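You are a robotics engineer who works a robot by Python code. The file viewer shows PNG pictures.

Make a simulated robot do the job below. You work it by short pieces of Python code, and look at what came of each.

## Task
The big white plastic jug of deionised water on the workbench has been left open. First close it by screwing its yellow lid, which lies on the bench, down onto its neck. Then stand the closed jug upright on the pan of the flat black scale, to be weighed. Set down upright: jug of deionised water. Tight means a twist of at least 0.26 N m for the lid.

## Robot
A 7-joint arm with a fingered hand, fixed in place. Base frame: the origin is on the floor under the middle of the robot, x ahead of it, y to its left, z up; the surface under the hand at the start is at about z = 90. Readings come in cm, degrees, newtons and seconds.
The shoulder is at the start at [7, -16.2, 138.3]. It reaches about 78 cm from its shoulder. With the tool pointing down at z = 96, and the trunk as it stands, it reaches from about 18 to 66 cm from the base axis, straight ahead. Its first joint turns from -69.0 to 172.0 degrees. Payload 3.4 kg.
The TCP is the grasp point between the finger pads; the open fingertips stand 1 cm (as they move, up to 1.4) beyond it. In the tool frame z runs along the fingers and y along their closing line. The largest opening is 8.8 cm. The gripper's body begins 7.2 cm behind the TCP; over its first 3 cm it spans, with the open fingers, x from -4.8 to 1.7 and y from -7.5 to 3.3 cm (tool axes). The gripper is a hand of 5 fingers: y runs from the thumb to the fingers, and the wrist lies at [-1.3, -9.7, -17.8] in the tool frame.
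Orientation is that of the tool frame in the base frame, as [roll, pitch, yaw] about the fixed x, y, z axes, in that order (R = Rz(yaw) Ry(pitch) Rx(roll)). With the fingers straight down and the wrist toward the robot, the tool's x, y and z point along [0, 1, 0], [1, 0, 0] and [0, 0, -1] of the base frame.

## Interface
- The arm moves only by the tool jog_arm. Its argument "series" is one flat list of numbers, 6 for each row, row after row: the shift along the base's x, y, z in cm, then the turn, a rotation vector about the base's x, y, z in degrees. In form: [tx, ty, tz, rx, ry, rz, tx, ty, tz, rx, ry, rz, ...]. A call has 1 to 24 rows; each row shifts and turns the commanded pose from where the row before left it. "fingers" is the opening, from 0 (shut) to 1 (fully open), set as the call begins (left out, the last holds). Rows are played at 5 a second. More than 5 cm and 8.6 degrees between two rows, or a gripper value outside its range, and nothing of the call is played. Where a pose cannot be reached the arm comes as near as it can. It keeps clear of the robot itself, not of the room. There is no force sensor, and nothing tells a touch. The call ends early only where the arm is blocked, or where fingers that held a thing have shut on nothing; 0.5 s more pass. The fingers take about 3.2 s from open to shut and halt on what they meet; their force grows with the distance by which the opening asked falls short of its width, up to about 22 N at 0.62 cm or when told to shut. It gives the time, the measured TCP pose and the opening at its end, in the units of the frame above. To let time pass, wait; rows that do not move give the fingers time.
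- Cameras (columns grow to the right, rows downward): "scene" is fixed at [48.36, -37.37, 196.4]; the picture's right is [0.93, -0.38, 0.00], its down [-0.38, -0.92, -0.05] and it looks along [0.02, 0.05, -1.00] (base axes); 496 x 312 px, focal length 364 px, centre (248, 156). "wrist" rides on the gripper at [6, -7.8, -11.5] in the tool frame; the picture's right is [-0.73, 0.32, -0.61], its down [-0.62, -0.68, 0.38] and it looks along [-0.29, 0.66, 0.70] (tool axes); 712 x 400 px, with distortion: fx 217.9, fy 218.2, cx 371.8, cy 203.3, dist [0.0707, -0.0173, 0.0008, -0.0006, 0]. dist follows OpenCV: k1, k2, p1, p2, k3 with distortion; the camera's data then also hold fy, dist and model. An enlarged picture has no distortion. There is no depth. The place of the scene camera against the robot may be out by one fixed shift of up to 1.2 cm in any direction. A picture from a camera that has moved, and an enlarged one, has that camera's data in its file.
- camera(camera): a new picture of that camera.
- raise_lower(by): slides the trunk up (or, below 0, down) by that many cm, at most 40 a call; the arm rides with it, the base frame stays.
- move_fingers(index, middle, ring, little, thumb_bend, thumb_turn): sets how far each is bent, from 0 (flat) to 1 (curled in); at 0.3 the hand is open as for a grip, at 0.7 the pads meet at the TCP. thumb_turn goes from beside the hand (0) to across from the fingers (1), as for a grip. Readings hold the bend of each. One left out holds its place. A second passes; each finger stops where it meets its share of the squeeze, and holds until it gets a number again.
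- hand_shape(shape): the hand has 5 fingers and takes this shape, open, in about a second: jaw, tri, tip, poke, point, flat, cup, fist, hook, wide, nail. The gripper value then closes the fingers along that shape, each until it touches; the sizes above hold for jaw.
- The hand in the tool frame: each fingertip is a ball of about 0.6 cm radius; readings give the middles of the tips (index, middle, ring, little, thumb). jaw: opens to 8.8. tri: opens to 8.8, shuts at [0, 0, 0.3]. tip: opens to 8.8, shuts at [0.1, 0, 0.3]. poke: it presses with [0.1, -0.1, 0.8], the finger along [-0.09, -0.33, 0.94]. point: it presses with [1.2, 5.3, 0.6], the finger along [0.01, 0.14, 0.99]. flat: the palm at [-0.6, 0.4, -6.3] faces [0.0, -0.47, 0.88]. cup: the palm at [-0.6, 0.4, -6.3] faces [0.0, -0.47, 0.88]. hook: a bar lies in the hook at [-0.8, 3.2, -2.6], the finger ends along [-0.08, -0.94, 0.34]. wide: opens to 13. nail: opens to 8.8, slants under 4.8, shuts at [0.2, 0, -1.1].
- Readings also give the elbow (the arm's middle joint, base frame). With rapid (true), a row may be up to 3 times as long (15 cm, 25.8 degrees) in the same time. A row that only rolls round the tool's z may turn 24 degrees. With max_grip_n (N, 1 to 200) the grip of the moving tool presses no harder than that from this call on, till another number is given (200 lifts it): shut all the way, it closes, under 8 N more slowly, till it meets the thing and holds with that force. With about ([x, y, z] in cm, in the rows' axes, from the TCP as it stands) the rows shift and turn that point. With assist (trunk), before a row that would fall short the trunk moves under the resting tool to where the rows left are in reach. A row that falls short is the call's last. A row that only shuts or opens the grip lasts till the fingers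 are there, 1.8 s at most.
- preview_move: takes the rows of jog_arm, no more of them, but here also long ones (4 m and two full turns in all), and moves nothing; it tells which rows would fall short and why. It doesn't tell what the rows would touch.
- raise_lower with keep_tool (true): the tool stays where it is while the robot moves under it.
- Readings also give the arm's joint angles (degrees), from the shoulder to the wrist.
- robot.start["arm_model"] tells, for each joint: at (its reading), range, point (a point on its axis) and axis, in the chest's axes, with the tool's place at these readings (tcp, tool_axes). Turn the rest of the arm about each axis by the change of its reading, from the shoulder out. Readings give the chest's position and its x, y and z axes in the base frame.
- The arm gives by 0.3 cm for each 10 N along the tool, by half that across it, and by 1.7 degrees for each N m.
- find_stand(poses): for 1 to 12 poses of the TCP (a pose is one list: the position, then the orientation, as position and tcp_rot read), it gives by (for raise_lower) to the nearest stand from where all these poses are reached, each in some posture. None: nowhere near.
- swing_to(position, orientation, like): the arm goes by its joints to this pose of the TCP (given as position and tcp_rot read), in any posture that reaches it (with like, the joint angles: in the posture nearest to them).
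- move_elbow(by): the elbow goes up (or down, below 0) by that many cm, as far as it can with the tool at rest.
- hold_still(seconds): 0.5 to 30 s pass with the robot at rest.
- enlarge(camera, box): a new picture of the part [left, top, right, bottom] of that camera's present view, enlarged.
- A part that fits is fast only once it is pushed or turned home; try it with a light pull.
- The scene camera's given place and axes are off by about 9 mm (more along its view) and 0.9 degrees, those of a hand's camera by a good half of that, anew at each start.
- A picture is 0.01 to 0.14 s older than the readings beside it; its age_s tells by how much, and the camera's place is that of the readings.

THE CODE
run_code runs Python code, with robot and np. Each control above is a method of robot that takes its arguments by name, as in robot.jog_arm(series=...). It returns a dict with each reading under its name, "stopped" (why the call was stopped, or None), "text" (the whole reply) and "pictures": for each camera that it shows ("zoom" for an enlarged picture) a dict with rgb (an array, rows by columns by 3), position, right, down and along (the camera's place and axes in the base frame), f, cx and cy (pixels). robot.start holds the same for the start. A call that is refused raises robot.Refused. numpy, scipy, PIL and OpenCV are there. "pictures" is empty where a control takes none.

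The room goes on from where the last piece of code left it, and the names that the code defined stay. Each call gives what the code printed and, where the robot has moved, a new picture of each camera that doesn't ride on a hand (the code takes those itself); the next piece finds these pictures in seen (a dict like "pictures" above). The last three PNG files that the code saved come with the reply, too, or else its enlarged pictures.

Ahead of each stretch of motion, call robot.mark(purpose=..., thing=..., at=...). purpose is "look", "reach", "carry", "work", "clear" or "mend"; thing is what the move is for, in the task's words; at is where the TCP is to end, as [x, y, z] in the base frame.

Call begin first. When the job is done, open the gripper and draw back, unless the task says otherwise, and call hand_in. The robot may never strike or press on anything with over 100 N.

Request:
begin()

```text
The code runs in /workdir/runs/start0.
t: 0.0
position: [52.84, -14.92, 130.03]
tcp_rot: [-180.0, -0.1, 90.0]
gripper_width: 8.77
shape: jaw
bend: [0.3, 0.3, 0.3, 0.3, 0.3, 0.97]
fingertips: [[0.5, 4.89, 0.24], [-0.85, 5.04, 0.39], [-2.3, 5.08, 0.06], [-3.55, 4.84, -1.6], [-0.02, -4.98, 0.08]]
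joint angles: [107.4, 49.0, -93.4, 110.9, -108.9, 78.0, -115.6]
elbow: [28.53, -37.45, 145.08]
trunk travel left (down, up): [-86.9, 7.1]
chest position: [0.1, -0.26, 138.35]
chest axes: [[1.0, 0.0004, -0.0008], [-0.0004, 1.0, 0.0018], [0.0008, -0.0018, 1.0]]
at 0 s; pictures: scene
```

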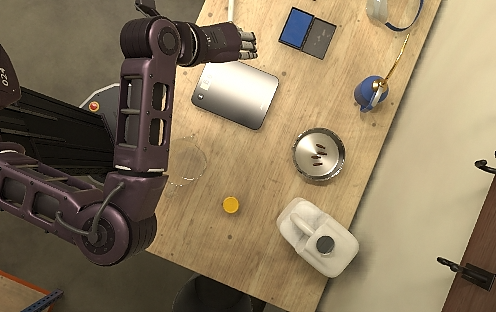

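```python
from PIL import Image
import json
s=robot.start
for k,v in s.items():
    if k not in('pictures',): print(k,':',v)
p=s['pictures']['scene']
print({k:v for k,v in p.items() if k!='rgb'})
Image.fromarray(p['rgb']).resize((1488,936),Image.LANCZOS).save('a.png')
z=robot.enlarge(camera='scene',box=[265,185,375,290])['pictures']['zoom']
Image.fromarray(z['rgb']).save('b.png')
print({k:v for k,v in z.items() if k!='rgb'},z['rgb'].shape)
w=robot.camera(camera='wrist')['pictures']['wrist']
Image.fromarray(w['rgb']).save('c.png')
print({k:v for k,v in w.items() if k!='rgb'})
```

```text
stopped : None
text : t: 0.0
position: [52.84, -14.92, 130.03]
tcp_rot: [-180.0, -0.1, 90.0]
gripper_width: 8.77
shape: jaw
bend: [0.3, 0.3, 0.3, 0.3, 0.3, 0.97]
fingertips: [[0.5, 4.89, 0.24], [-0.85, 5.04, 0.39], [-2.3, 5.08, 0.06], [-3.55, 4.84, -1.6], [-0.02, -4.98, 0.08]]
joint angles: [107.4, 49.0, -93.4, 110.9, -108.9, 78.0, -115.6]
elbow: [28.53, -37.45, 145.08]
trunk travel left (down, up): [-86.9, 7.1]
chest position: [0.1, -0.26, 138.35]
chest axes: [[1.0, 0.0004, -0.0008], [-0.0004, 1.0, 0.0018], [0.0008, -0.0018, 1.0]]
t : 0.0
position : [52.84, -14.92, 130.03]
tcp_rot : [-180.0, -0.1, 90.0]
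gripper_width : 8.77
shape : jaw
bend : [0.3, 0.3, 0.3, 0.3, 0.3, 0.97]
fingertips : [[0.5, 4.89, 0.24], [-0.85, 5.04, 0.39], [-2.3, 5.08, 0.06], [-3.55, 4.84, -1.6], [-0.02, -4.98, 0.08]]
joint angles : [107.4, 49.0, -93.4, 110.9, -108.9, 78.0, -115.6]
elbow : [28.53, -37.45, 145.08]
trunk travel left (down, up) : [-86.9, 7.1]
chest position : [0.1, -0.26, 138.35]
chest axes : [[1.0, 0.0004, -0.0008], [-0.0004, 1.0, 0.0018], [0.0008, -0.0018, 1.0]]
arm_model : {'at': [107.43, 48.97, -93.41, 110.88, -108.85, 77.96, -115.64], 'range': [[-66.0, 170.0], [-23.0, 147.0], [-147.0, 147.0], [2.0, 144.0], [-164.0, 164.0], [-81.0, 81.0], [-172.0, 172.0]], 'point': [[6.89, -9.27, 0.02], [6.89, -15.92, 0.03], [12.69, -22.91, 1.87], [28.33, -37.35, 6.65], [34.63, -31.32, 8.07], [42.88, -15.68, 9.61], [46.19, -15.69, 5.22]], 'axis': [[0.0, -1.0, 0.0018], [0.3004, -0.0017, -0.9538], [0.6262, -0.754, 0.1985], [-0.2571, 0.0407, 0.9655], [0.4645, 0.8813, 0.0865], [-0.7189, 0.4323, -0.5443], [0.6027, -0.0025, -0.798]], 'slides': [False, False, False, False, False, False, False], 'tcp': [52.58, -14.47, -8.17], 'tool_axes': [[0.0012, 1.0, -0.0023], [1.0, -0.0012, 0.0011], [0.001, -0.0023, -1.0]]}
{'position': array([ 48.36, -37.37, 196.4 ]), 'right': array([ 0.9256, -0.3786,  0.    ]), 'down': array([-0.3781, -0.9243, -0.0516]), 'along': array([ 0.0195,  0.0477, -0.9987]), 'f': 364.5, 'cx': 248.0, 'cy': 156.0, 'age_s': 0.134}
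{'position': array([ 48.36, -37.37, 196.4 ]), 'right': array([ 0.9256, -0.3786,  0.    ]), 'down': array([-0.3781, -0.9243, -0.0516]), 'along': array([ 0.0195,  0.0477, -0.9987]), 'f': 1083.0, 'cx': 34.1, 'cy': -86.2, 'age_s': 0.134} (312, 496, 3)
{'position': array([ 45.04,  -8.83, 141.38]), 'right': array([ 0.3224, -0.7273,  0.6059]), 'down': array([-0.6814, -0.6226, -0.3848]), 'along': array([ 0.657 , -0.2888, -0.6964]), 'f': 217.9, 'cx': 371.8, 'cy': 203.3, 'fy': 218.2, 'dist': array([ 0.0707, -0.0173,  0.0008, -0.0006,  0.    ]), 'model': 'radial', 'age_s': 0.105}
at 0 s; pictures: a.png, b.png, c.png
```

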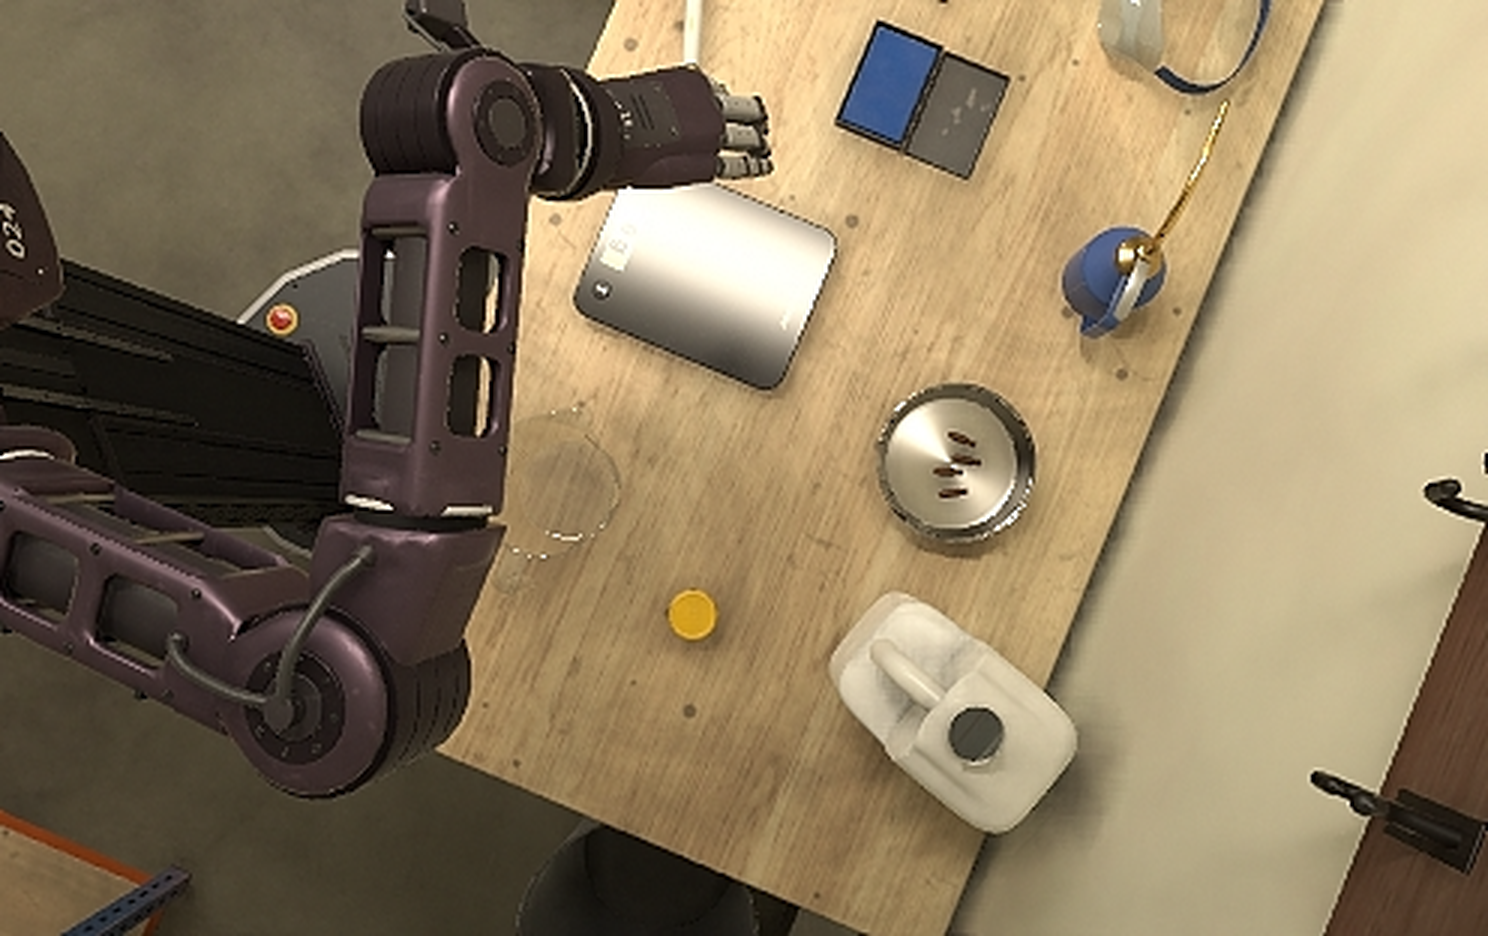

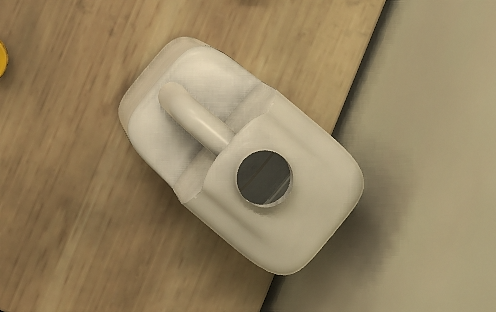

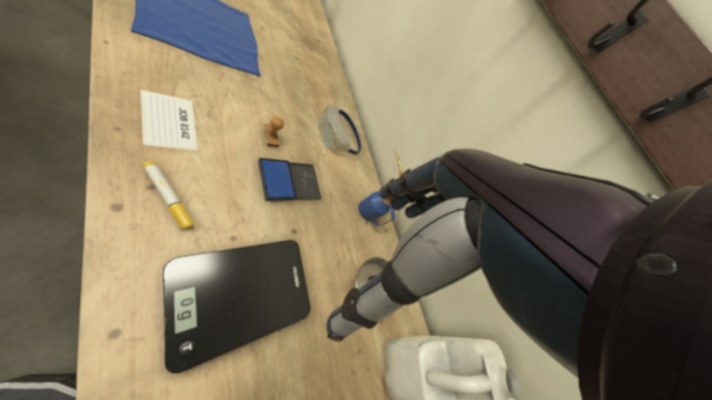

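```python
import cv2
def save(p,name,s=2):
    im=Image.fromarray(p['rgb']); im.resize((int(im.width*s),int(im.height*s)),Image.LANCZOS).save(name)
def meta(p): return {k:v for k,v in p.items() if k!='rgb'}
def zoom(cam,box):
    return robot.enlarge(camera=cam,box=box)['pictures']['zoom']
S0=p; W0=w
zj=zoom('scene',[270,192,370,282]); save(zj,'a.png',3); print(meta(zj))
zw=zoom('wrist',[370,310,530,400]); save(zw,'b.png',2); print(meta(zw),zw['rgb'].shape)
zl=zoom('scene',[150,120,270,220]); save(zl,'c.png',3); print(meta(zl))
```

```text
{'position': array([ 48.36, -37.37, 196.4 ]), 'right': array([ 0.9256, -0.3786,  0.    ]), 'down': array([-0.3781, -0.9243, -0.0516]), 'along': array([ 0.0195,  0.0477, -0.9987]), 'f': 1263.5, 'cx': -1.6, 'cy': -124.8, 'age_s': 0.134}
{'position': array([ 45.04,  -8.83, 141.38]), 'right': array([ 0.3224, -0.7273,  0.6059]), 'down': array([-0.6814, -0.6226, -0.3848]), 'along': array([ 0.657 , -0.2888, -0.6964]), 'f': 1008.9, 'cx': 7.8, 'cy': -473.1, 'age_s': 0.105} (398, 712, 3)
{'position': array([ 48.36, -37.37, 196.4 ]), 'right': array([ 0.9256, -0.3786,  0.    ]), 'down': array([-0.3781, -0.9243, -0.0516]), 'along': array([ 0.0195,  0.0477, -0.9987]), 'f': 1137.2, 'cx': 366.6, 'cy': 112.3, 'age_s': 0.134}
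at 0 s; pictures: a.png, b.png, c.png
```

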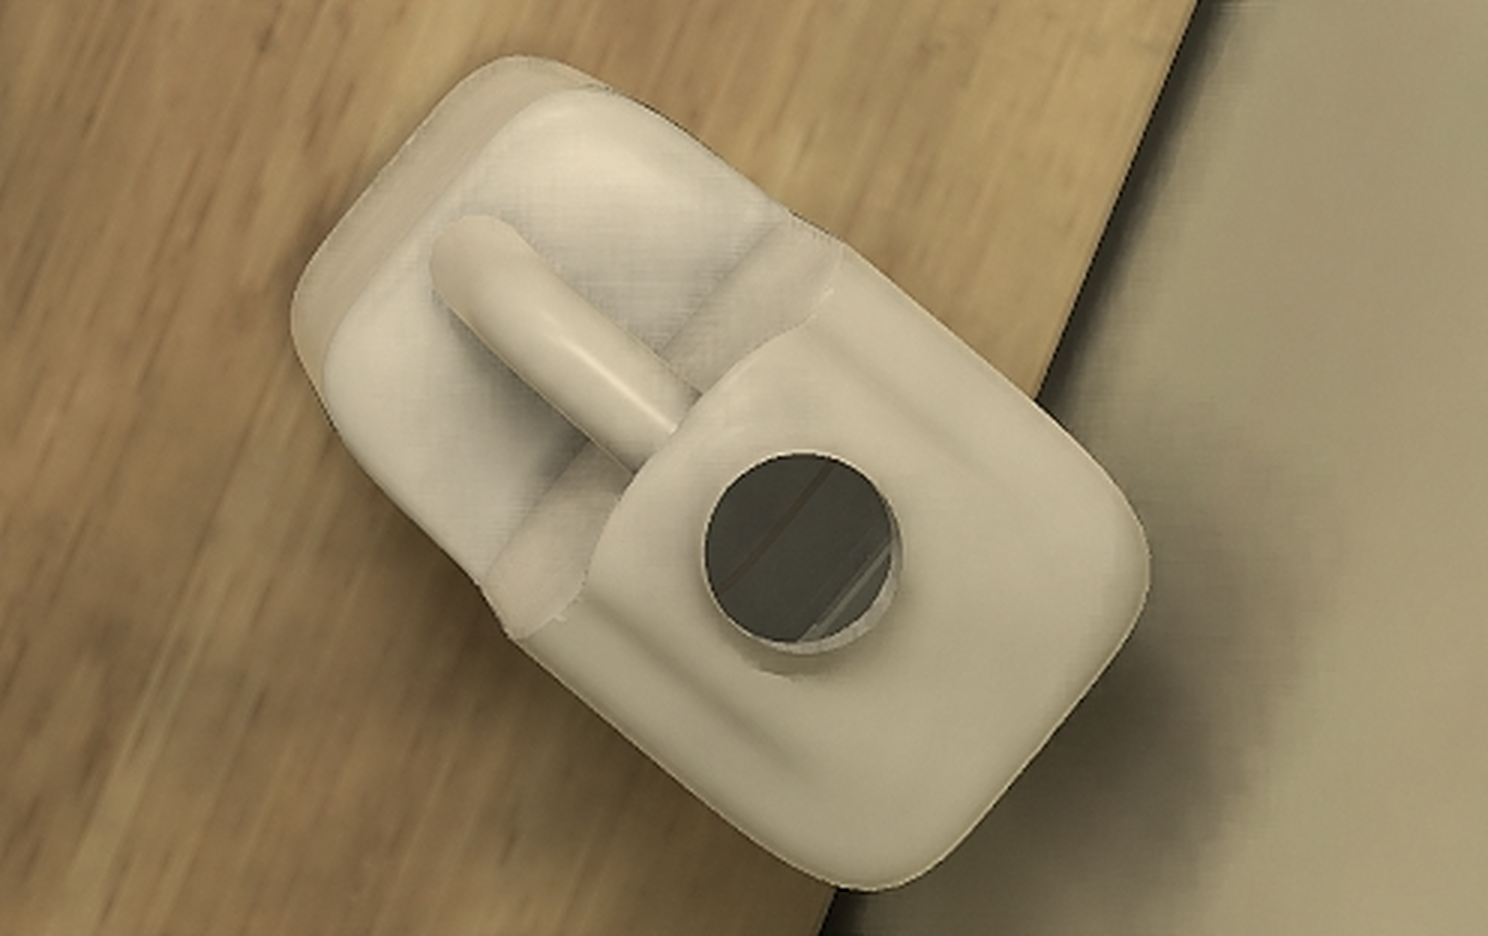

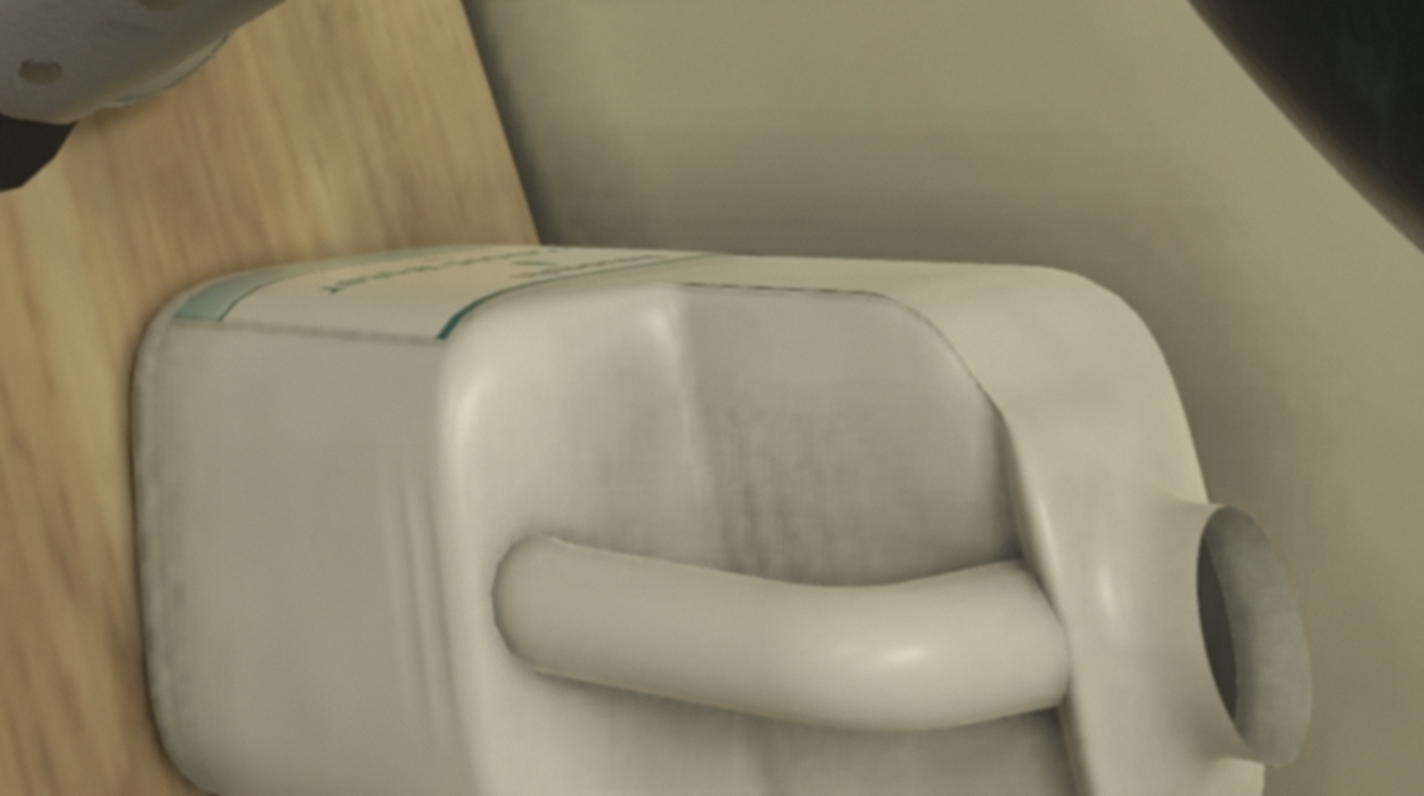

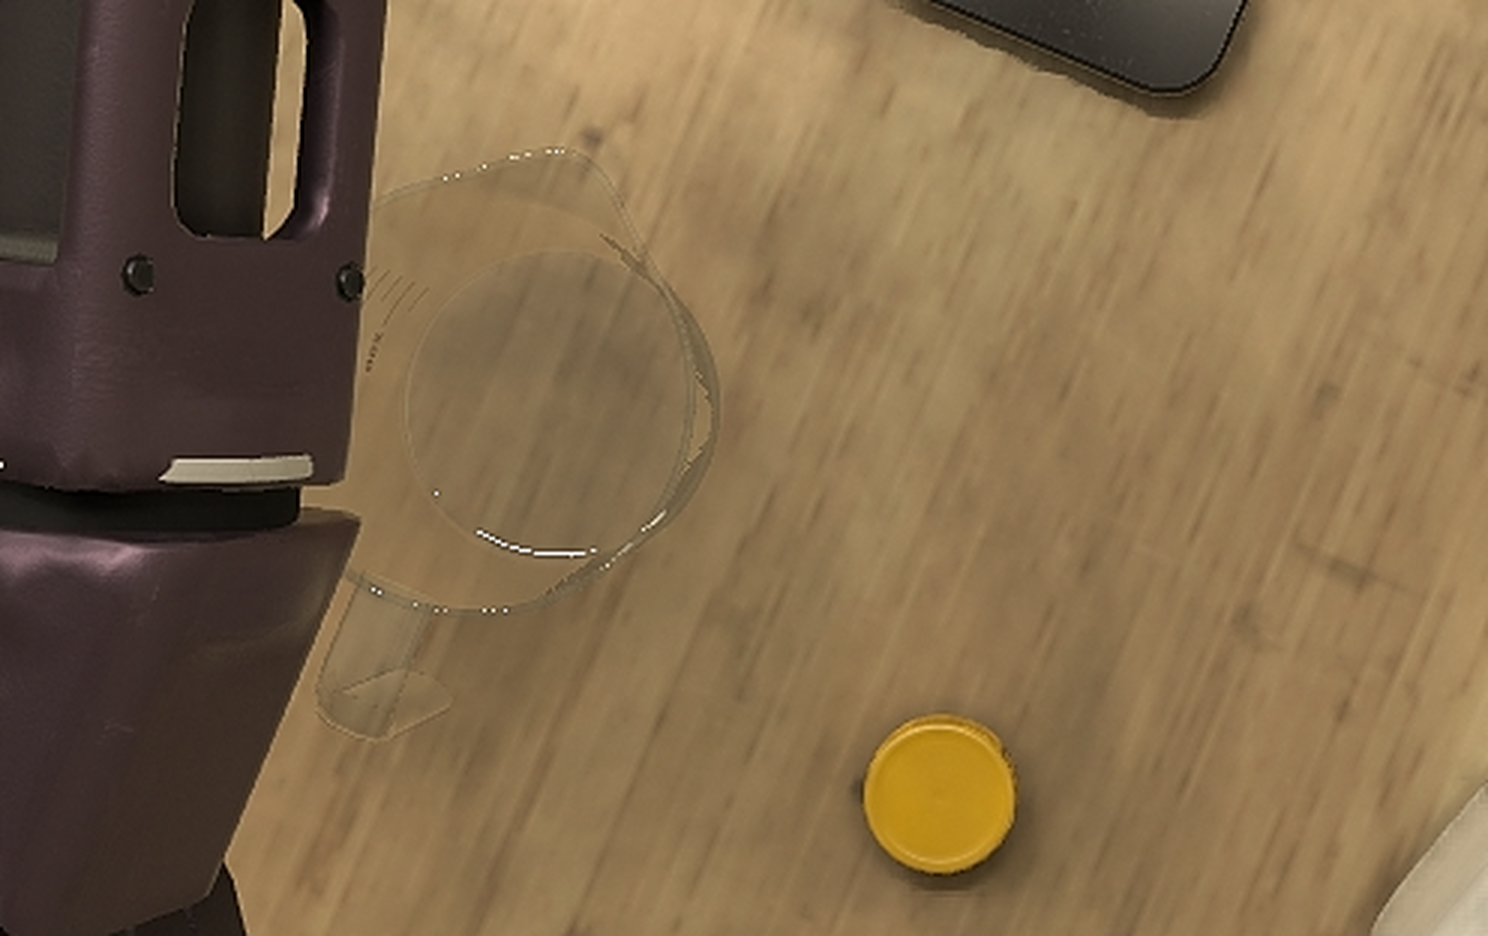

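```python
def ray(p,u,v,s=1):
    # u,v in picture scaled by s (pixel-centre aware)
    u=(u+0.5)/s-0.5; v=(v+0.5)/s-0.5
    if p.get('dist') is not None:
        K=np.array([[p['f'],0,p['cx']],[0,p['fy'],p['cy']],[0,0,1]])
        x,y=cv2.undistortPointsIter(np.array([[[u,v]]],float),K,np.array(p['dist']),None,None,(3,100,1e-8))[0,0]
    else:
        x=(u-p['cx'])/p['f']; y=(v-p['cy'])/p.get('fy',p['f'])
    d=p['along']+x*p['right']+y*p['down']
    return np.array(p['position'],float),d/np.linalg.norm(d)
def atz(r,z):
    o,d=r; return o+d*(z-o[2])/d[2]
def tri(*rs):
    A=np.zeros((3,3));b=np.zeros(3)
    for o,d in rs:
        M=np.eye(3)-np.outer(d,d);A+=M;b+=M@o
    x=np.linalg.solve(A,b)
    return x,[float(np.linalg.norm(np.cross(x-o,d))) for o,d in rs]
def proj(p,X,s=1):
    X=np.atleast_2d(np.array(X,float))-p['position']
    c=np.stack([X@p['right'],X@p['down'],X@p['along']],1)
    if p.get('dist') is not None:
        K=np.array([[p['f'],0,p['cx']],[0,p['fy'],p['cy']],[0,0,1]])
        uv=cv2.projectPoints(c,np.zeros(3),np.zeros(3),K,np.array(p['dist']))[0][:,0]
    else:
        uv=np.stack([c[:,0]/c[:,2]*p['f']+p['cx'],c[:,1]/c[:,2]*p.get('fy',p['f'])+p['cy']],1)
    return (uv+0.5)*s-0.5
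np.set_printoptions(precision=2,suppress=True,linewidth=150)
print('neck',tri(ray(zj,802,552,3),ray(zw,1254,636,2)))
print('handle top junction',tri(ray(zj,668,432,3),ray(zw,1066,635,2)))
print('handle bottom',tri(ray(zj,455,232,3),ray(zw,495,600,2)))
print('shoulder corner',tri(ray(zj,785,215,3),ray(zw,680,288,2)))
print('lid',atz(ray(zl,940,797,3),92),atz(ray(zl,940,797,3),90), np.linalg.norm(atz(ray(zl,864,797,3),92)-atz(ray(zl,1016,797,3),92)))
print('glass bottom',atz(ray(zl,560,405,3),90), 'r',np.linalg.norm(atz(ray(zl,560,405,3),90)-atz(ray(zl,405,405,3),90)))
for h in (100,104,108): print('glass rim',atz(ray(zl,470,400,3),h),'spout',atz(ray(zl,570,150,3),h),'handle',atz(ray(zl,355,735,3),h))
zs=zoom('scene',[180,45,290,140]); save(zs,'a.png',3)
zsw=zoom('wrist',[140,220,340,390]); save(zsw,'b.png',2)
zw2=zoom('wrist',[400,330,540,400]); save(zw2,'c.png',2)
```

```text
neck (array([ 58.05, -57.88, 116.25]), [0.1410032443854047, 0.14100324438539494])
handle top junction (array([ 56.72, -54.97, 114.11]), [0.05401708976841576, 0.054017089768422205])
handle bottom (array([ 54.73, -50.87, 103.39]), [0.20619170474641693, 0.2061917047464163])
shoulder corner (array([ 62.07, -53.14, 105.66]), [0.12639192157688917, 0.12639192157690135])
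lid [ 40.57 -43.48  92.  ] [ 40.42 -43.6   90.  ] 4.625489606759685
glass bottom [ 34.03 -27.84  90.  ] r 4.835651401239644
glass rim [ 33.07 -27.64 100.  ] spout [ 38.32 -22.12 100.  ] handle [ 26.59 -35.17 100.  ]
glass rim [ 33.71 -28.05 104.  ] spout [ 38.74 -22.76 104.  ] handle [ 27.5  -35.27 104.  ]
glass rim [ 34.34 -28.45 108.  ] spout [ 39.16 -23.39 108.  ] handle [ 28.4  -35.36 108.  ]
at 0 s; pictures: a.png, b.png, c.png
```

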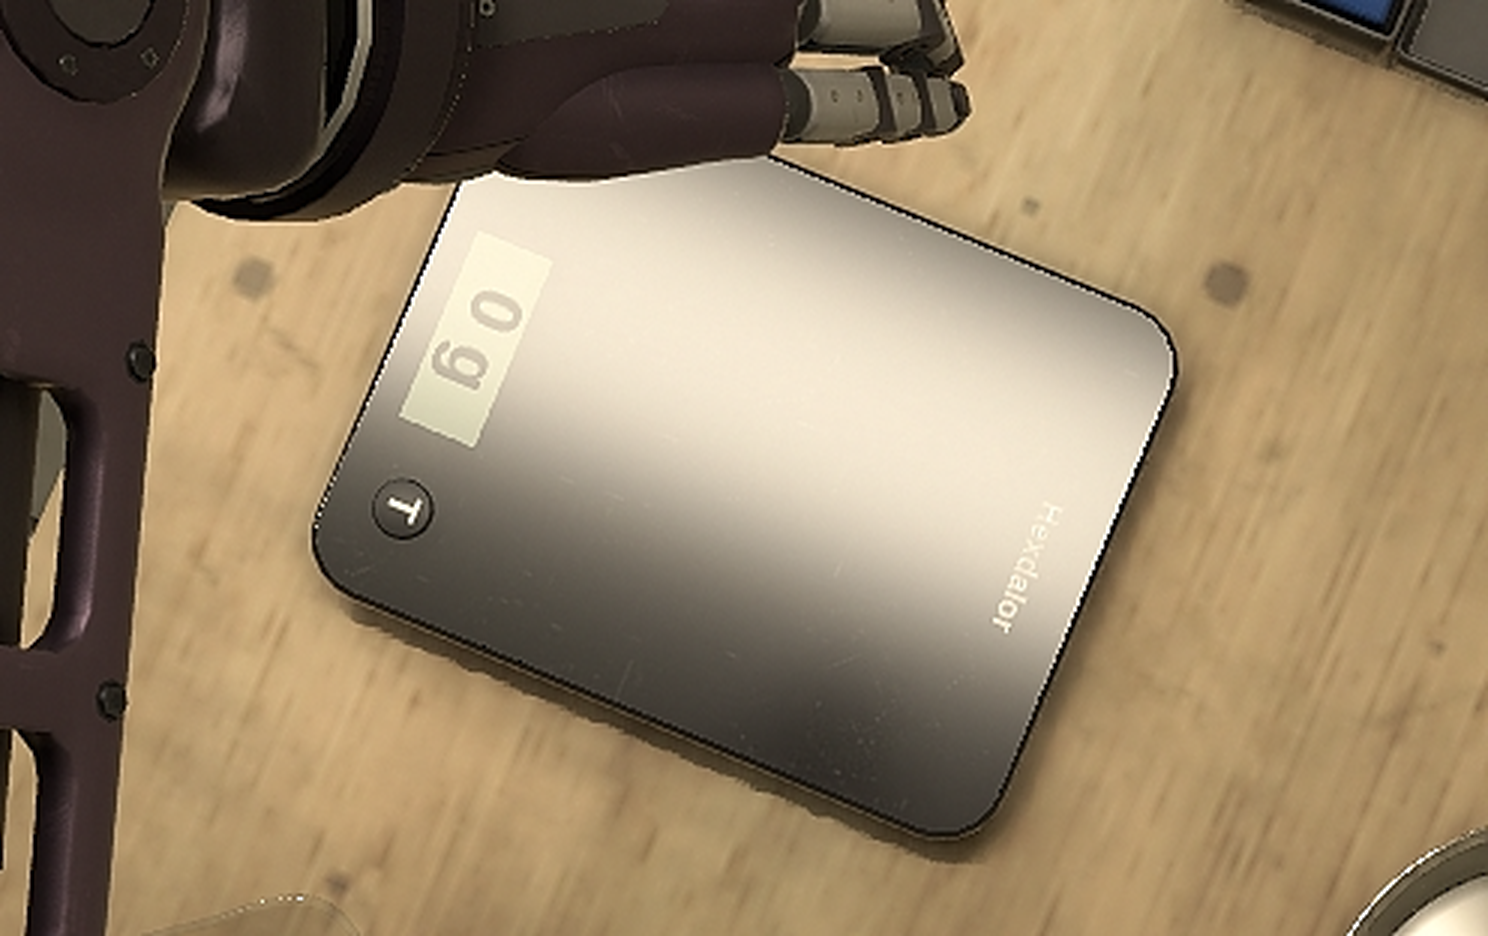

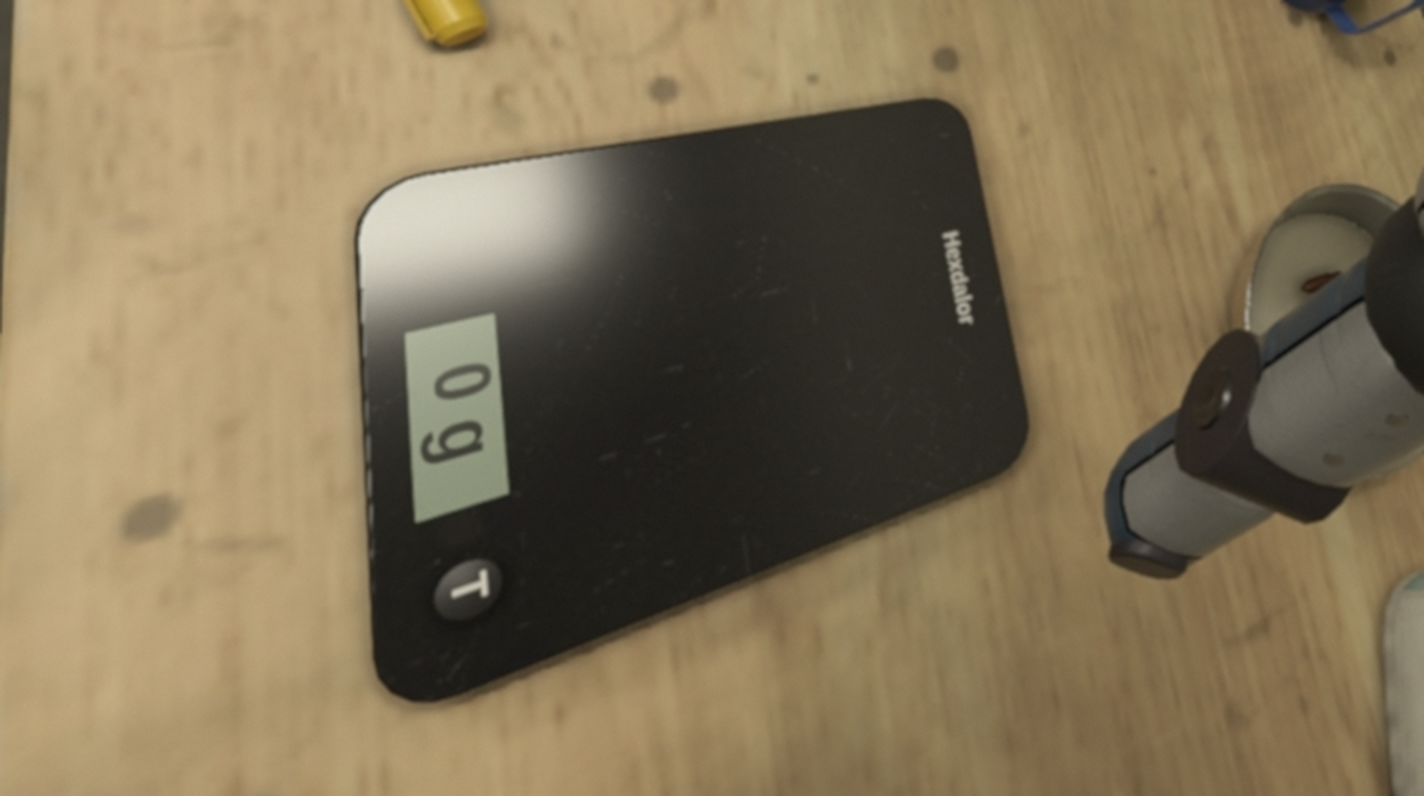

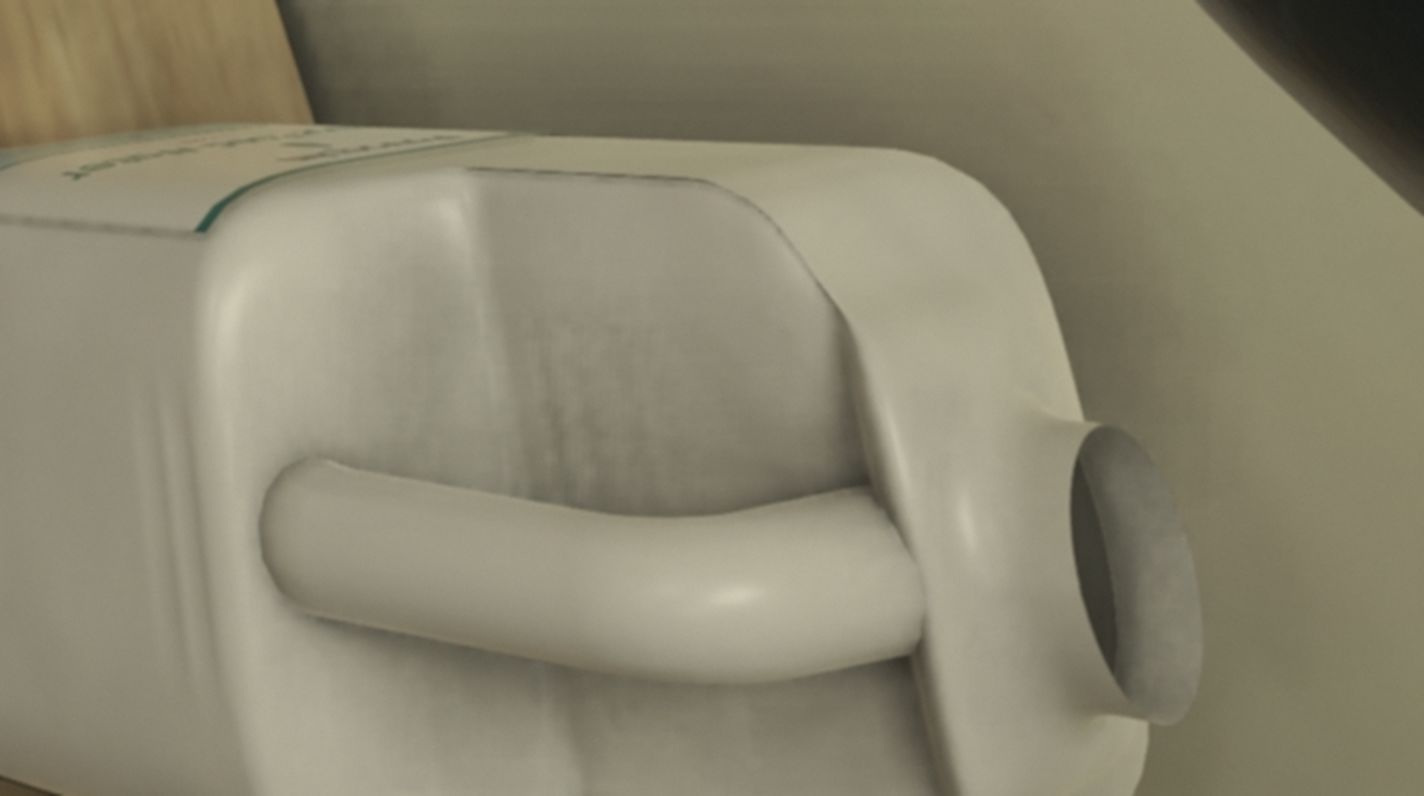

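```python
pairs={'knot1':((253,278),(150,518)),'knot2':((1225,283),(945,59)),'dot':((1030,206),(812,78)),'T':((403,508),(467,588)),
'd1':((480,232),(405,333)),'d2':((552,261),(494,314)),'d3':((474,447),(509,493)),'d4':((399,416),(416,522)),'r':((1003,630),(966,323))}
for k,(a,b) in pairs.items():
    print(k,tri(ray(zs,*a,3),ray(zsw,*b,2)), atz(ray(zs,*a,3),90),atz(ray(zsw,*b,2),90))
for q in [(300,580),(975,860),(1195,330),(770,157)]: print(atz(ray(zs,*q,3),92))
for q in [(380,720),(1035,458),(960,92),(352,182)]: print(atz(ray(zsw,*q,2),92))
print('back edge',atz(ray(zj,1197,0,3),90),atz(ray(zj,820,930,3),90))
print('front edge',atz(ray(S0,617,0,3),90),atz(ray(S0,440,750,3),90),atz(ray(S0,860,930,3),90))
print('pan',atz(ray(S0,957,463,3),94))
print('jug bottom', [atz(ray(zj,*q,3),90.5) for q in [(292,320),(320,255),(455,85),(520,55)]])
print('jug bottom w', [atz(ray(zw,*q,2),90.5) for q in [(180,295),(133,400),(148,700),(200,788)]])
print('jug top', [atz(ray(zj,*q,3),111) for q in [(845,245),(515,638),(1120,490),(1145,610),(930,865),(810,875)]])
print('neck d',np.linalg.norm(atz(ray(zj,701,552,3),116.25)-atz(ray(zj,904,552,3),116.25)))
from scipy.spatial.transform import Rotation as Rot
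for yaw in range(-180,180,30):
    try:
        r=robot.find_stand(poses=[[58,-58,117,180,0,yaw]])
        print(yaw,r['text'][:200])
    except Exception as e: print(yaw,e)
```

```text
knot1 (array([42.69, -3.9 , 94.21]), [0.03630014201756408, 0.03630014201757212]) [42.5  -2.52 90.  ] [42.45 -3.46 90.  ]
knot2 (array([ 68.83, -14.34,  91.88]), [0.31147508076501207, 0.31147508076500374]) [ 69.45 -13.71  90.  ] [ 69.45 -14.73  90.  ]
dot (array([ 64.36, -10.09,  92.13]), [0.2987464298841514, 0.29874642988414934]) [64.92 -9.33 90.  ] [ 64.92 -10.33  90.  ]
T (array([ 44.18, -11.88,  94.68]), [0.07625296073903037, 0.07625296073905288]) [ 44.07 -10.7   90.  ] [ 44.01 -12.19  90.  ]
d1 (array([49.14, -5.43, 94.98]), [0.1554749332938179, 0.1554749332938232]) [49.33 -3.8  90.  ] [49.41 -5.11 90.  ]
d2 (array([50.71, -7.04, 95.09]), [0.17866269366143972, 0.17866269366144985]) [51.   -5.44 90.  ] [51.14 -6.9  90.  ]
d3 (array([ 46.69, -11.07,  94.84]), [0.1106906053892629, 0.11069060538926684]) [46.73 -9.79 90.  ] [ 46.74 -11.32  90.  ]
d4 (array([45.07, -9.45, 94.99]), [0.0832196695771248, 0.0832196695771325]) [45.   -8.07 90.  ] [44.98 -9.53 90.  ]
r (array([ 58.7 , -21.55,  93.56]), [0.2423364446929891, 0.24233644469295776]) [ 59.29 -20.9   90.  ] [ 59.47 -22.59  90.  ]
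[ 40.56 -12.04  92.  ]
[ 55.75 -27.16  92.  ]
[ 67.7  -15.12  92.  ]
[58.07 -5.59 92.  ]
[ 40.51 -12.43  92.  ]
[ 55.7  -27.86  92.  ]
[ 67.56 -16.    92.  ]
[52.29 -0.6  92.  ]
back edge [ 77.56 -54.68  90.  ] [ 57.85 -74.26  90.  ]
front edge [56.35 15.85 90.  ] [ 13.05 -46.23  90.  ] [ 43.92 -77.18  90.  ]
pan [ 68.98 -39.49  94.  ]
jug bottom [array([ 50.73, -53.22,  90.5 ]), array([ 52.13, -51.87,  90.5 ]), array([ 57.4 , -48.95,  90.5 ]), array([ 59.39, -48.87,  90.5 ])]
jug bottom w [array([ 60.25, -50.9 ,  90.5 ]), array([ 57.3 , -50.19,  90.5 ]), array([ 51.45, -53.08,  90.5 ]), array([ 50.32, -55.43,  90.5 ])]
jug top [array([ 62.36, -53.3 , 111.  ]), array([ 52.18, -58.52, 111.  ]), array([ 65.92, -60.62, 111.  ]), array([ 65.4 , -63.26, 111.  ]), array([ 58.79, -66.6 , 111.  ]), array([ 56.24, -65.79, 111.  ])]
neck d 4.24463226975925
-180 by: None
-150 by: None
-120 by: None
-90 by: None
-60 by: None
-30 by: None
0 by: None
30 by: None
60 by: None
90 by: None
120 by: None
150 by: None
at 0 s; pictures: scene
```

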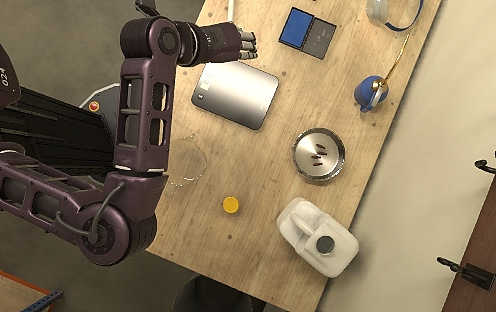

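```python
from scipy.optimize import least_squares
AM=robot.start['arm_model']
Q0=np.array(AM['at']); RNG=np.array(AM['range']); PT=np.array(AM['point']); AX=np.array(AM['axis']); AX/=np.linalg.norm(AX,axis=1)[:,None]
T0=np.array(AM['tcp']); R0=np.array(AM['tool_axes']).T
CA=np.array(robot.start['chest axes']).T; CP=np.array(robot.start['chest position'])
def rv(a,deg):
    a=np.array(a,float); t=np.radians(deg); K=np.array([[0,-a[2],a[1]],[a[2],0,-a[0]],[-a[1],a[0],0]])
    return np.eye(3)+np.sin(t)*K+(1-np.cos(t))*K@K
def fk(q,cz=CP[2],full=False):
    R=np.eye(3);t=np.zeros(3);pts=[]
    for i in range(7):
        pts.append(R@PT[i]+t)
        Ri=rv(AX[i],q[i]-Q0[i]); t=t+R@(PT[i]-Ri@PT[i]); R=R@Ri
    c=np.array([CP[0],CP[1],cz])
    if full: return CA@(R@T0+t)+c, CA@R@R0, np.array([CA@x+c for x in pts])
    return CA@(R@T0+t)+c, CA@R@R0
def ik(P,R,q0,cz=CP[2],m=3):
    def f(q):
        p,r=fk(q,cz); return np.r_[p-P,np.degrees(Rot.from_matrix(r@R.T).as_rotvec())*0.3,(q-q0)*0.001]
    lo=RNG[:,0]+m;hi=RNG[:,1]-m; lo[3]=14
    s=least_squares(f,np.clip(q0,lo+.01,hi-.01),bounds=(lo,hi),max_nfev=60)
    return s.x,np.linalg.norm(s.fun[:6])
def RM(rpy): return Rot.from_euler('xyz',rpy,degrees=True).as_matrix()
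def RPY(R): return Rot.from_matrix(R).as_euler('xyz',degrees=True)
print(fk(Q0))
def Rt(yaw,al=0,be=0): return RM([180,0,yaw])@rv([0,1,0],al)@rv([1,0,0],be)
N=np.array([58,-58,116.5])
import time
t0=time.time()
for al,be in [(0,0),(0,-10),(20,0),(30,0),(30,-8),(45,0),(-30,0),(-45,0)]:
    ok=[]
    for yaw in range(-60,181,10):
        R=Rt(yaw,al,be)
        r=robot.find_stand(poses=[list(N)+list(RPY(R))])
        wr=N+R@np.array([-1.3,-9.7,-17.8])
        if r['by'] is not None: ok.append((yaw,r['by'],round(float(np.hypot(wr[0]-7,wr[1]+16.2)),1)))
    print(al,be,ok)
print(time.time()-t0)
```

```text
(array([ 52.68, -14.69, 130.11]), array([[ 0.,  1.,  0.],
       [ 1., -0., -0.],
       [-0.,  0., -1.]]))
0 0 []
0 -10 [(30, 0.0, 53.8), (40, 0.0, 53.3), (50, 0.0, 53.3), (60, 0.0, 53.8)]
20 0 [(10, 0.0, 53.8), (20, 0.0, 53.9)]
30 0 [(-20, 0.0, 53.6), (-10, 0.0, 52.6), (0, 0.0, 52.1), (10, 0.0, 52.1), (20, 0.0, 52.6), (30, 0.0, 53.7)]
30 -8 [(-20, -10.0, 53.8), (-10, -10.0, 52.3), (0, -10.0, 51.2), (10, -10.0, 50.7), (20, -10.0, 50.9), (30, -10.0, 51.6), (40, -10.0, 52.8)]
45 0 [(-40, -10.0, 53.5), (-30, -10.0, 51.6), (-20, -10.0, 50.2), (-10, -10.0, 49.4), (0, -10.0, 49.4), (10, -10.0, 49.9), (20, -10.0, 51.1), (30, -10.0, 52.9)]
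-30 0 [(80, 0.0, 53.7), (90, 0.0, 53.5), (100, 0.0, 53.8)]
-45 0 [(70, -10.0, 53.5), (80, -10.0, 52.1), (90, -10.0, 51.1), (100, -10.0, 50.8), (110, -10.0, 51.0), (120, -10.0, 51.8), (130, -10.0, 53.2)]
22.946631908416748
at 0 s; pictures: scene
```

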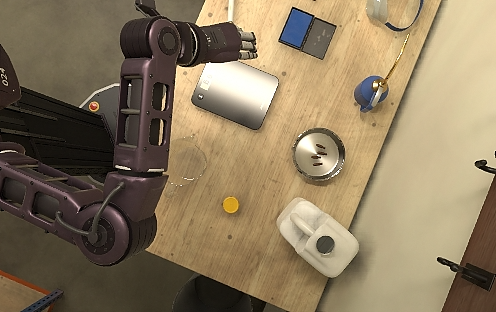

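```python
def row_to(P0,R0_,P1,R1):
    return list(np.array(P1)-np.array(P0))+list(np.degrees(Rot.from_matrix(R1@R0_.T).as_rotvec()))
Pc=np.array(robot.start['position']); Rc=RM(robot.start['tcp_rot'])
for al,be,y0 in [(0,0,45),(30,0,5),(-30,0,90),(-45,0,100)]:
  for sg in (1,-1):
    ser=row_to(Pc,Rc,N+[0,0,5],Rt(y0,al,be))+[0,0,-3,0,0,0]
    for i in range(14): ser+=[0,0,0,0,0,5*sg]
    r=robot.preview_move(series=[float(x) for x in ser])
    print(al,be,y0,sg,r['text'][:900]); print()
print({k:v for k,v in r.items() if k!='text'})
```

```text
0 0 45 1 would fall short: row 6, 7, 8, 9, 10, 11, 12, 13, 14, 15, 16 (row 6: joint 7 at its end (1 is at the shoulder); short by 0.2 cm and 5.0 degrees; no clear posture reaches the last pose from here; with assist the robot looks for a place from which the rows are in reach)
fingertips at the last pose, as now bent (base frame): [[62.1, -55.4, 118.3], [62.8, -56.6, 118.2], [63.4, -57.9, 118.5], [63.7, -59.1, 120.1], [53.3, -60.0, 118.4]]

0 0 45 -1 would fall short: row 9, 10, 11, 12, 13, 14, 15, 16 (row 9: the arm is stretched; short by 0.2 cm and 5.0 degrees; no clear posture reaches the last pose from here; with assist the robot looks for a place from which the rows are in reach)
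fingertips at the last pose, as now bent (base frame): [[56.2, -62.5, 118.3], [54.9, -62.0, 118.2], [53.6, -61.4, 118.5], [52.6, -60.7, 120.1], [60.0, -53.3, 118.4]]

30 0 5 1 would fall short: row 12, 13, 14, 15, 16 (row 12: joint 7 at its end (1 is at the shoulder); short by 0.1 cm and 7.0 degrees; no clear posture reaches the last pose from here; with assist the robot looks for a place from which the rows are in reach)
fingertips at the last pose, as now bent (base frame): [[62.7, -58.6, 118.6], [62.5, -59.8, 117.8], [62.2, -61.1, 117.4], [61.5, -62.9, 118.1], [53.0, -56.5, 118.4]]

30 0 5 -1 would fall short: row 13, 14, 15, 16 (row 13: the arm is stretched; short by 0.3 cm and 7.0 degrees; no clear posture reaches the last pose from here; with assist the robot looks for a place from which the rows are in reach)
fingertips at the last pose, as now bent (base frame): [[53.6, -60.4, 118.6], [53.0, -59.4, 117.8], [52.5, -58.2, 117.4], [51.8, -56.3, 118.1], [62.4, -55.8, 118.4]]

-30 0 90 1 would fall short: row 1, 2, 3, 4, 5, 6, 7, 8, 9, 10, 11, 12, 13, 14, 15, 16 (row 1: joint 3, 7 at its end (1 is at the shoulder); short by 4.7 cm and 3.0 degrees; no clear posture reaches the last pose from here; with assist the robot looks for a place from which the rows are in reach)
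fingertips at the last pose, as now bent (base frame): [[59.2, -53.2, 118.1], [60.4, -53.5, 118.7], [61.4, -53.9, 119.7], [61.7, -54.2, 121.7], [56.2, -62.6, 118.4]]

-30 0 90 -1 would fall short: row 1, 2, 12, 13, 14, 15, 16 (row 1: joint 3, 7 at its end (1 is at the shoulder); short by 4.7 cm and 3.0 degrees; no clear posture reaches the last pose from here; with assist the robot looks for a place from which the rows are in reach)
fingertips at the last pose, as now bent (base frame): [[59.8, -62.4, 118.1], [58.7, -62.9, 118.7], [57.7, -63.3, 119.7], [57.3, -63.2, 121.7], [56.1, -53.2, 118.4]]

-45 0 100 1 would fall short: row 5, 6, 7, 8, 9, 10, 11, 12, 13, 14, 15, 16 (row 5: joint 3, 7 at its end (1 is at the shoulder); short by 0.2 cm and 7.0 degrees; no clear posture reaches the last pose from here; with assist the robot looks for a place from which the rows are in reach)
fingertips at the last pose, as now bent (base frame): [[58.5, -53.0, 118.0], [59.6, -53.1, 119.0], [60.3, -53.2, 120.2], [60.1, -53.4, 122.2], [57.0, -62.8, 118.5]]

-45 0 100 -1 would fall short: row 13, 14, 15, 16 (row 13: the arm is stretched; short by 0.2 cm and 6.0 degrees; no clear posture reaches the last pose from here; with assist the robot looks for a place from which the rows are in reach)
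fingertips at the last pose, as now bent (base frame): [[60.5, -62.0, 118.0], [59.6, -62.6, 119.0], [58.9, -63.0, 120.2], [59.0, -62.7, 122.2], [55.3, -53.6, 118.5]]

{'stopped': None, 'would fall short': 'row 13, 14, 15, 16 (row 13: the arm is stretched; short by 0.2 cm and 6.0 degrees; no clear posture reaches the last pose from here; with assist the robot looks for a place from which the rows are in reach)', 'fingertips at the last pose, as now bent (base frame)': [[60.5, -62.0, 118.0], [59.6, -62.6, 119.0], [58.9, -63.0, 120.2], [59.0, -62.7, 122.2], [55.3, -53.6, 118.5]], 'pictures': {}}
at 0 s; pictures: scene
```

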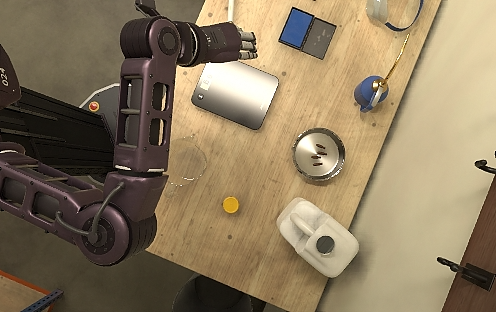

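```python
rng=np.random.default_rng(0)
def sols(P,R,cz=CP[2],n=30):
    out=[]
    for i in range(n):
        q0=RNG[:,0]+rng.random(7)*(RNG[:,1]-RNG[:,0])
        q0[:4]=np.array([100,40,-80,70])+rng.normal(size=4)*[40,20,40,20]
        q,e=ik(P,R,q0,cz)
        if e<0.05: out.append(q)
    return out
L=np.array([40.5,-43.5,91.3])
for name,P,R in [('prelid',L+[0,0,10],Rt(80,28)),('lid',L,Rt(80,28)),('neck50',N,Rt(50,28)),('neck5',N,Rt(5,28)),('neck-35',N,Rt(-35,28))]:
    print(name)
    ss=sols(P,R,n=16)
    ss.sort(key=lambda q:(q[5]>0,fk(q,full=True)[2][3][2]))
    for q in ss: print('  ',np.round(q),'elbow',fk(q,full=True)[2][3].round(0))
```

```text
prelid
   [-14.  79. -18.  82. 135. -24. -29.] elbow [  8. -46. 131.]
   [  2.  83. -40.  82. 152. -21. -41.] elbow [  9. -47. 133.]
   [ 10.  84. -50.  82. 158. -20. -45.] elbow [ 10. -47. 133.]
   [ 17.  85. -58.  82. 161. -20. -48.] elbow [ 10. -47. 134.]
   [ 17.  85. -58.  82. 161. -20. -48.] elbow [ 10. -47. 134.]
   [ 17.  85. -58.  82. 161. -20. -48.] elbow [ 10. -47. 134.]
   [ 17.  85. -58.  82. 161. -20. -48.] elbow [ 10. -47. 134.]
   [-19.  72.  -5.  82. -62.  30. 161.] elbow [  7. -46. 128.]
   [  88.   83. -138.   82.   13.   19.  107.] elbow [ 12. -47. 136.]
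   [  92.   83. -144.   82.   17.   20.  104.] elbow [ 13. -47. 136.]
   [  92.   83. -144.   82.   17.   20.  104.] elbow [ 13. -47. 136.]
lid
   [  38.   69.  -96.   60. -157.  -27.  -86.] elbow [ 15. -44. 127.]
   [  54.   67. -122.   60. -135.  -31.  -98.] elbow [ 18. -44. 129.]
   [  65.   63. -144.   60. -117.  -37. -106.] elbow [ 20. -43. 130.]
   [  65.   63. -144.   60. -117.  -37. -106.] elbow [ 20. -43. 130.]
   [   9.   25.   45.   60. -125.   73.  140.] elbow [ 13. -31. 112.]
   [   8.   26.   42.   60. -122.   72.  141.] elbow [ 13. -32. 112.]
   [ 11.  65. -48.  60. -25.  27. 124.] elbow [ 12. -43. 124.]
   [ 13.  66. -53.  60. -19.  26. 120.] elbow [ 12. -44. 125.]
   [ 35.  69. -89.  60.  17.  26.  98.] elbow [ 15. -44. 127.]
   [ 37.  69. -94.  60.  22.  26.  95.] elbow [ 15. -44. 127.]
   [ 39.  69. -97.  60.  24.  27.  93.] elbow [ 15. -44. 128.]
   [  45.   69. -107.   60.   33.   28.   89.] elbow [ 16. -44. 128.]
   [  49.   68. -113.   60.   38.   29.   86.] elbow [ 17. -44. 128.]
   [  59.   65. -132.   60.   54.   33.   78.] elbow [ 19. -43. 129.]
   [  65.   63. -144.   60.   63.   37.   74.] elbow [ 20. -43. 130.]
neck50
   [ 70.  49.   2.  14.  45. -57.  -7.] elbow [ 27. -39. 134.]
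   [ 70.  49.  -5.  14.  51. -56.  -6.] elbow [ 27. -39. 134.]
   [ 72.  52. -34.  14.  78. -53.  -4.] elbow [ 27. -40. 134.]
   [ 72.  52. -34.  14.  78. -53.  -4.] elbow [ 27. -40. 134.]
   [ 72.  52. -35.  14.  79. -53.  -4.] elbow [ 27. -40. 134.]
   [ 77.  55. -73.  14. 114. -48.  -5.] elbow [ 27. -40. 135.]
   [ 79.  55. -83.  14. 123. -47.  -6.] elbow [ 27. -40. 135.]
   [ 81.  55. -97.  14. 135. -46.  -7.] elbow [ 27. -40. 135.]
   [ 81.  55. -99.  14. 137. -46.  -7.] elbow [ 27. -40. 135.]
   [ 81.  55. -99.  14. 137. -46.  -7.] elbow [ 27. -40. 135.]
   [  84.   54. -113.   14.  151.  -45.   -9.] elbow [ 27. -40. 135.]
   [  84.   54. -114.   14.  152.  -45.   -9.] elbow [ 27. -40. 135.]
   [  85.   54. -125.   14.  -18.   45.  169.] elbow [ 27. -40. 135.]
neck5
   [ 47.  42.   5.  57.   5. -70.  68.] elbow [ 26. -37. 125.]
   [ 58.  61. -47.  57.  36. -62.  92.] elbow [ 22. -42. 131.]
   [ 69.  64. -70.  57.  45. -57.  99.] elbow [ 22. -43. 134.]
   [ 78.  65. -85.  57.  50. -54. 102.] elbow [ 22. -43. 135.]
   [  94.   64. -114.   57.   60.  -47.  108.] elbow [ 23. -43. 138.]
   [ 100.   62. -127.   57.   65.  -43.  111.] elbow [ 24. -42. 140.]
   [ 102.   61. -131.   57.   67.  -42.  112.] elbow [ 24. -42. 140.]
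   [ 108.   58. -144.   57.   73.  -38.  114.] elbow [ 25. -41. 142.]
   [  48.   51.  -15.   57. -161.   68. -101.] elbow [ 24. -40. 127.]
   [  87.   64. -101.   57. -124.   50.  -74.] elbow [ 23. -43. 137.]
   [ 108.   58. -144.   57. -107.   38.  -65.] elbow [ 25. -41. 142.]
   [ 108.   58. -144.   57. -107.   38.  -65.] elbow [ 25. -41. 142.]
neck-35
   [ 70.  26.  22.  25. -52. -74. 105.] elbow [ 33. -31. 131.]
   [ 77.  41. -66.  25.  27. -78. 123.] elbow [ 32. -34. 134.]
   [ 77.  41. -66.  25.  27. -78. 123.] elbow [ 32. -34. 134.]
   [ 83.  41. -92.  25.  49. -75. 128.] elbow [ 32. -34. 135.]
   [ 84.  41. -98.  25.  54. -74. 128.] elbow [ 32. -34. 135.]
   [  91.   39. -130.   25.   79.  -68.  131.] elbow [ 32. -34. 137.]
   [ 72.  23.  42.  25. 108.  70. -78.] elbow [ 34. -30. 132.]
   [ 74.  21.  51.  25.  99.  68. -78.] elbow [ 34. -29. 132.]
   [  82.   42.  -91.   25. -133.   75.  -53.] elbow [ 32. -35. 135.]
   [  90.   40. -124.   25. -105.   69.  -49.] elbow [ 32. -34. 137.]
   [  91.   39. -132.   25.  -98.   67.  -49.] elbow [ 32. -34. 137.]
   [  93.   37. -144.   25.  -88.   65.  -49.] elbow [ 33. -34. 137.]
   [  93.   37. -144.   25.  -88.   65.  -49.] elbow [ 33. -34. 137.]
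   [  93.   37. -144.   25.  -88.   65.  -49.] elbow [ 33. -34. 137.]
   [  93.   37. -144.   25.  -88.   65.  -49.] elbow [ 33. -34. 137.]
at 0 s; pictures: none, as the robot has not moved
```

```python
zc=zoom('scene',[115,0,265,85]); save(zc,'a.png',3)
print(proj(zc,W0['position'],3))
# keep sharp tiles of the start view for later calibration
def tiles(cam,boxes): return [zoom(cam,b) for b in boxes]
ST=tiles('scene',[[x,y,x+124,y+78] for x in (150,260) for y in (60,120,180,234)])
WT0=tiles('wrist',[[80,200,258,300],[80,300,258,400],[220,200,398,300],[220,300,398,400],[360,300,538,400]])
robot.mark(purpose='reach',thing='yellow lid',at=[40.5,-43.5,91.3])
r=robot.hand_shape(shape='tri'); print(r['text'])
W1=robot.camera(camera='wrist')['pictures']['wrist']; save(W1,'b.png',2)
```

```text
[[428.27 115.84]]
t: 0.9
position: [52.85, -14.94, 130.05]
tcp_rot: [-179.9, -0.1, 89.9]
gripper_width: 8.64
shape: tri
bend: [0.31, 0.3, 0.93, 0.93, 0.3, 0.97]
fingertips: [[0.76, 4.91, 0.21], [-0.73, 5.01, 0.33], [-2.11, -0.69, -4.22], [-3.1, -0.65, -4.67], [-0.02, -4.98, 0.08]]
joint angles: [107.4, 48.9, -93.4, 110.8, -108.7, 77.9, -115.7]
elbow: [28.53, -37.45, 145.08]
trunk travel left (down, up): [-86.9, 7.1]
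chest position: [0.1, -0.25, 138.35]
chest axes: [[1.0, -0.0001, -0.0008], [0.0001, 1.0, 0.0018], [0.0008, -0.0018, 1.0]]
at 1 s; pictures: scene, a.png, b.png
```

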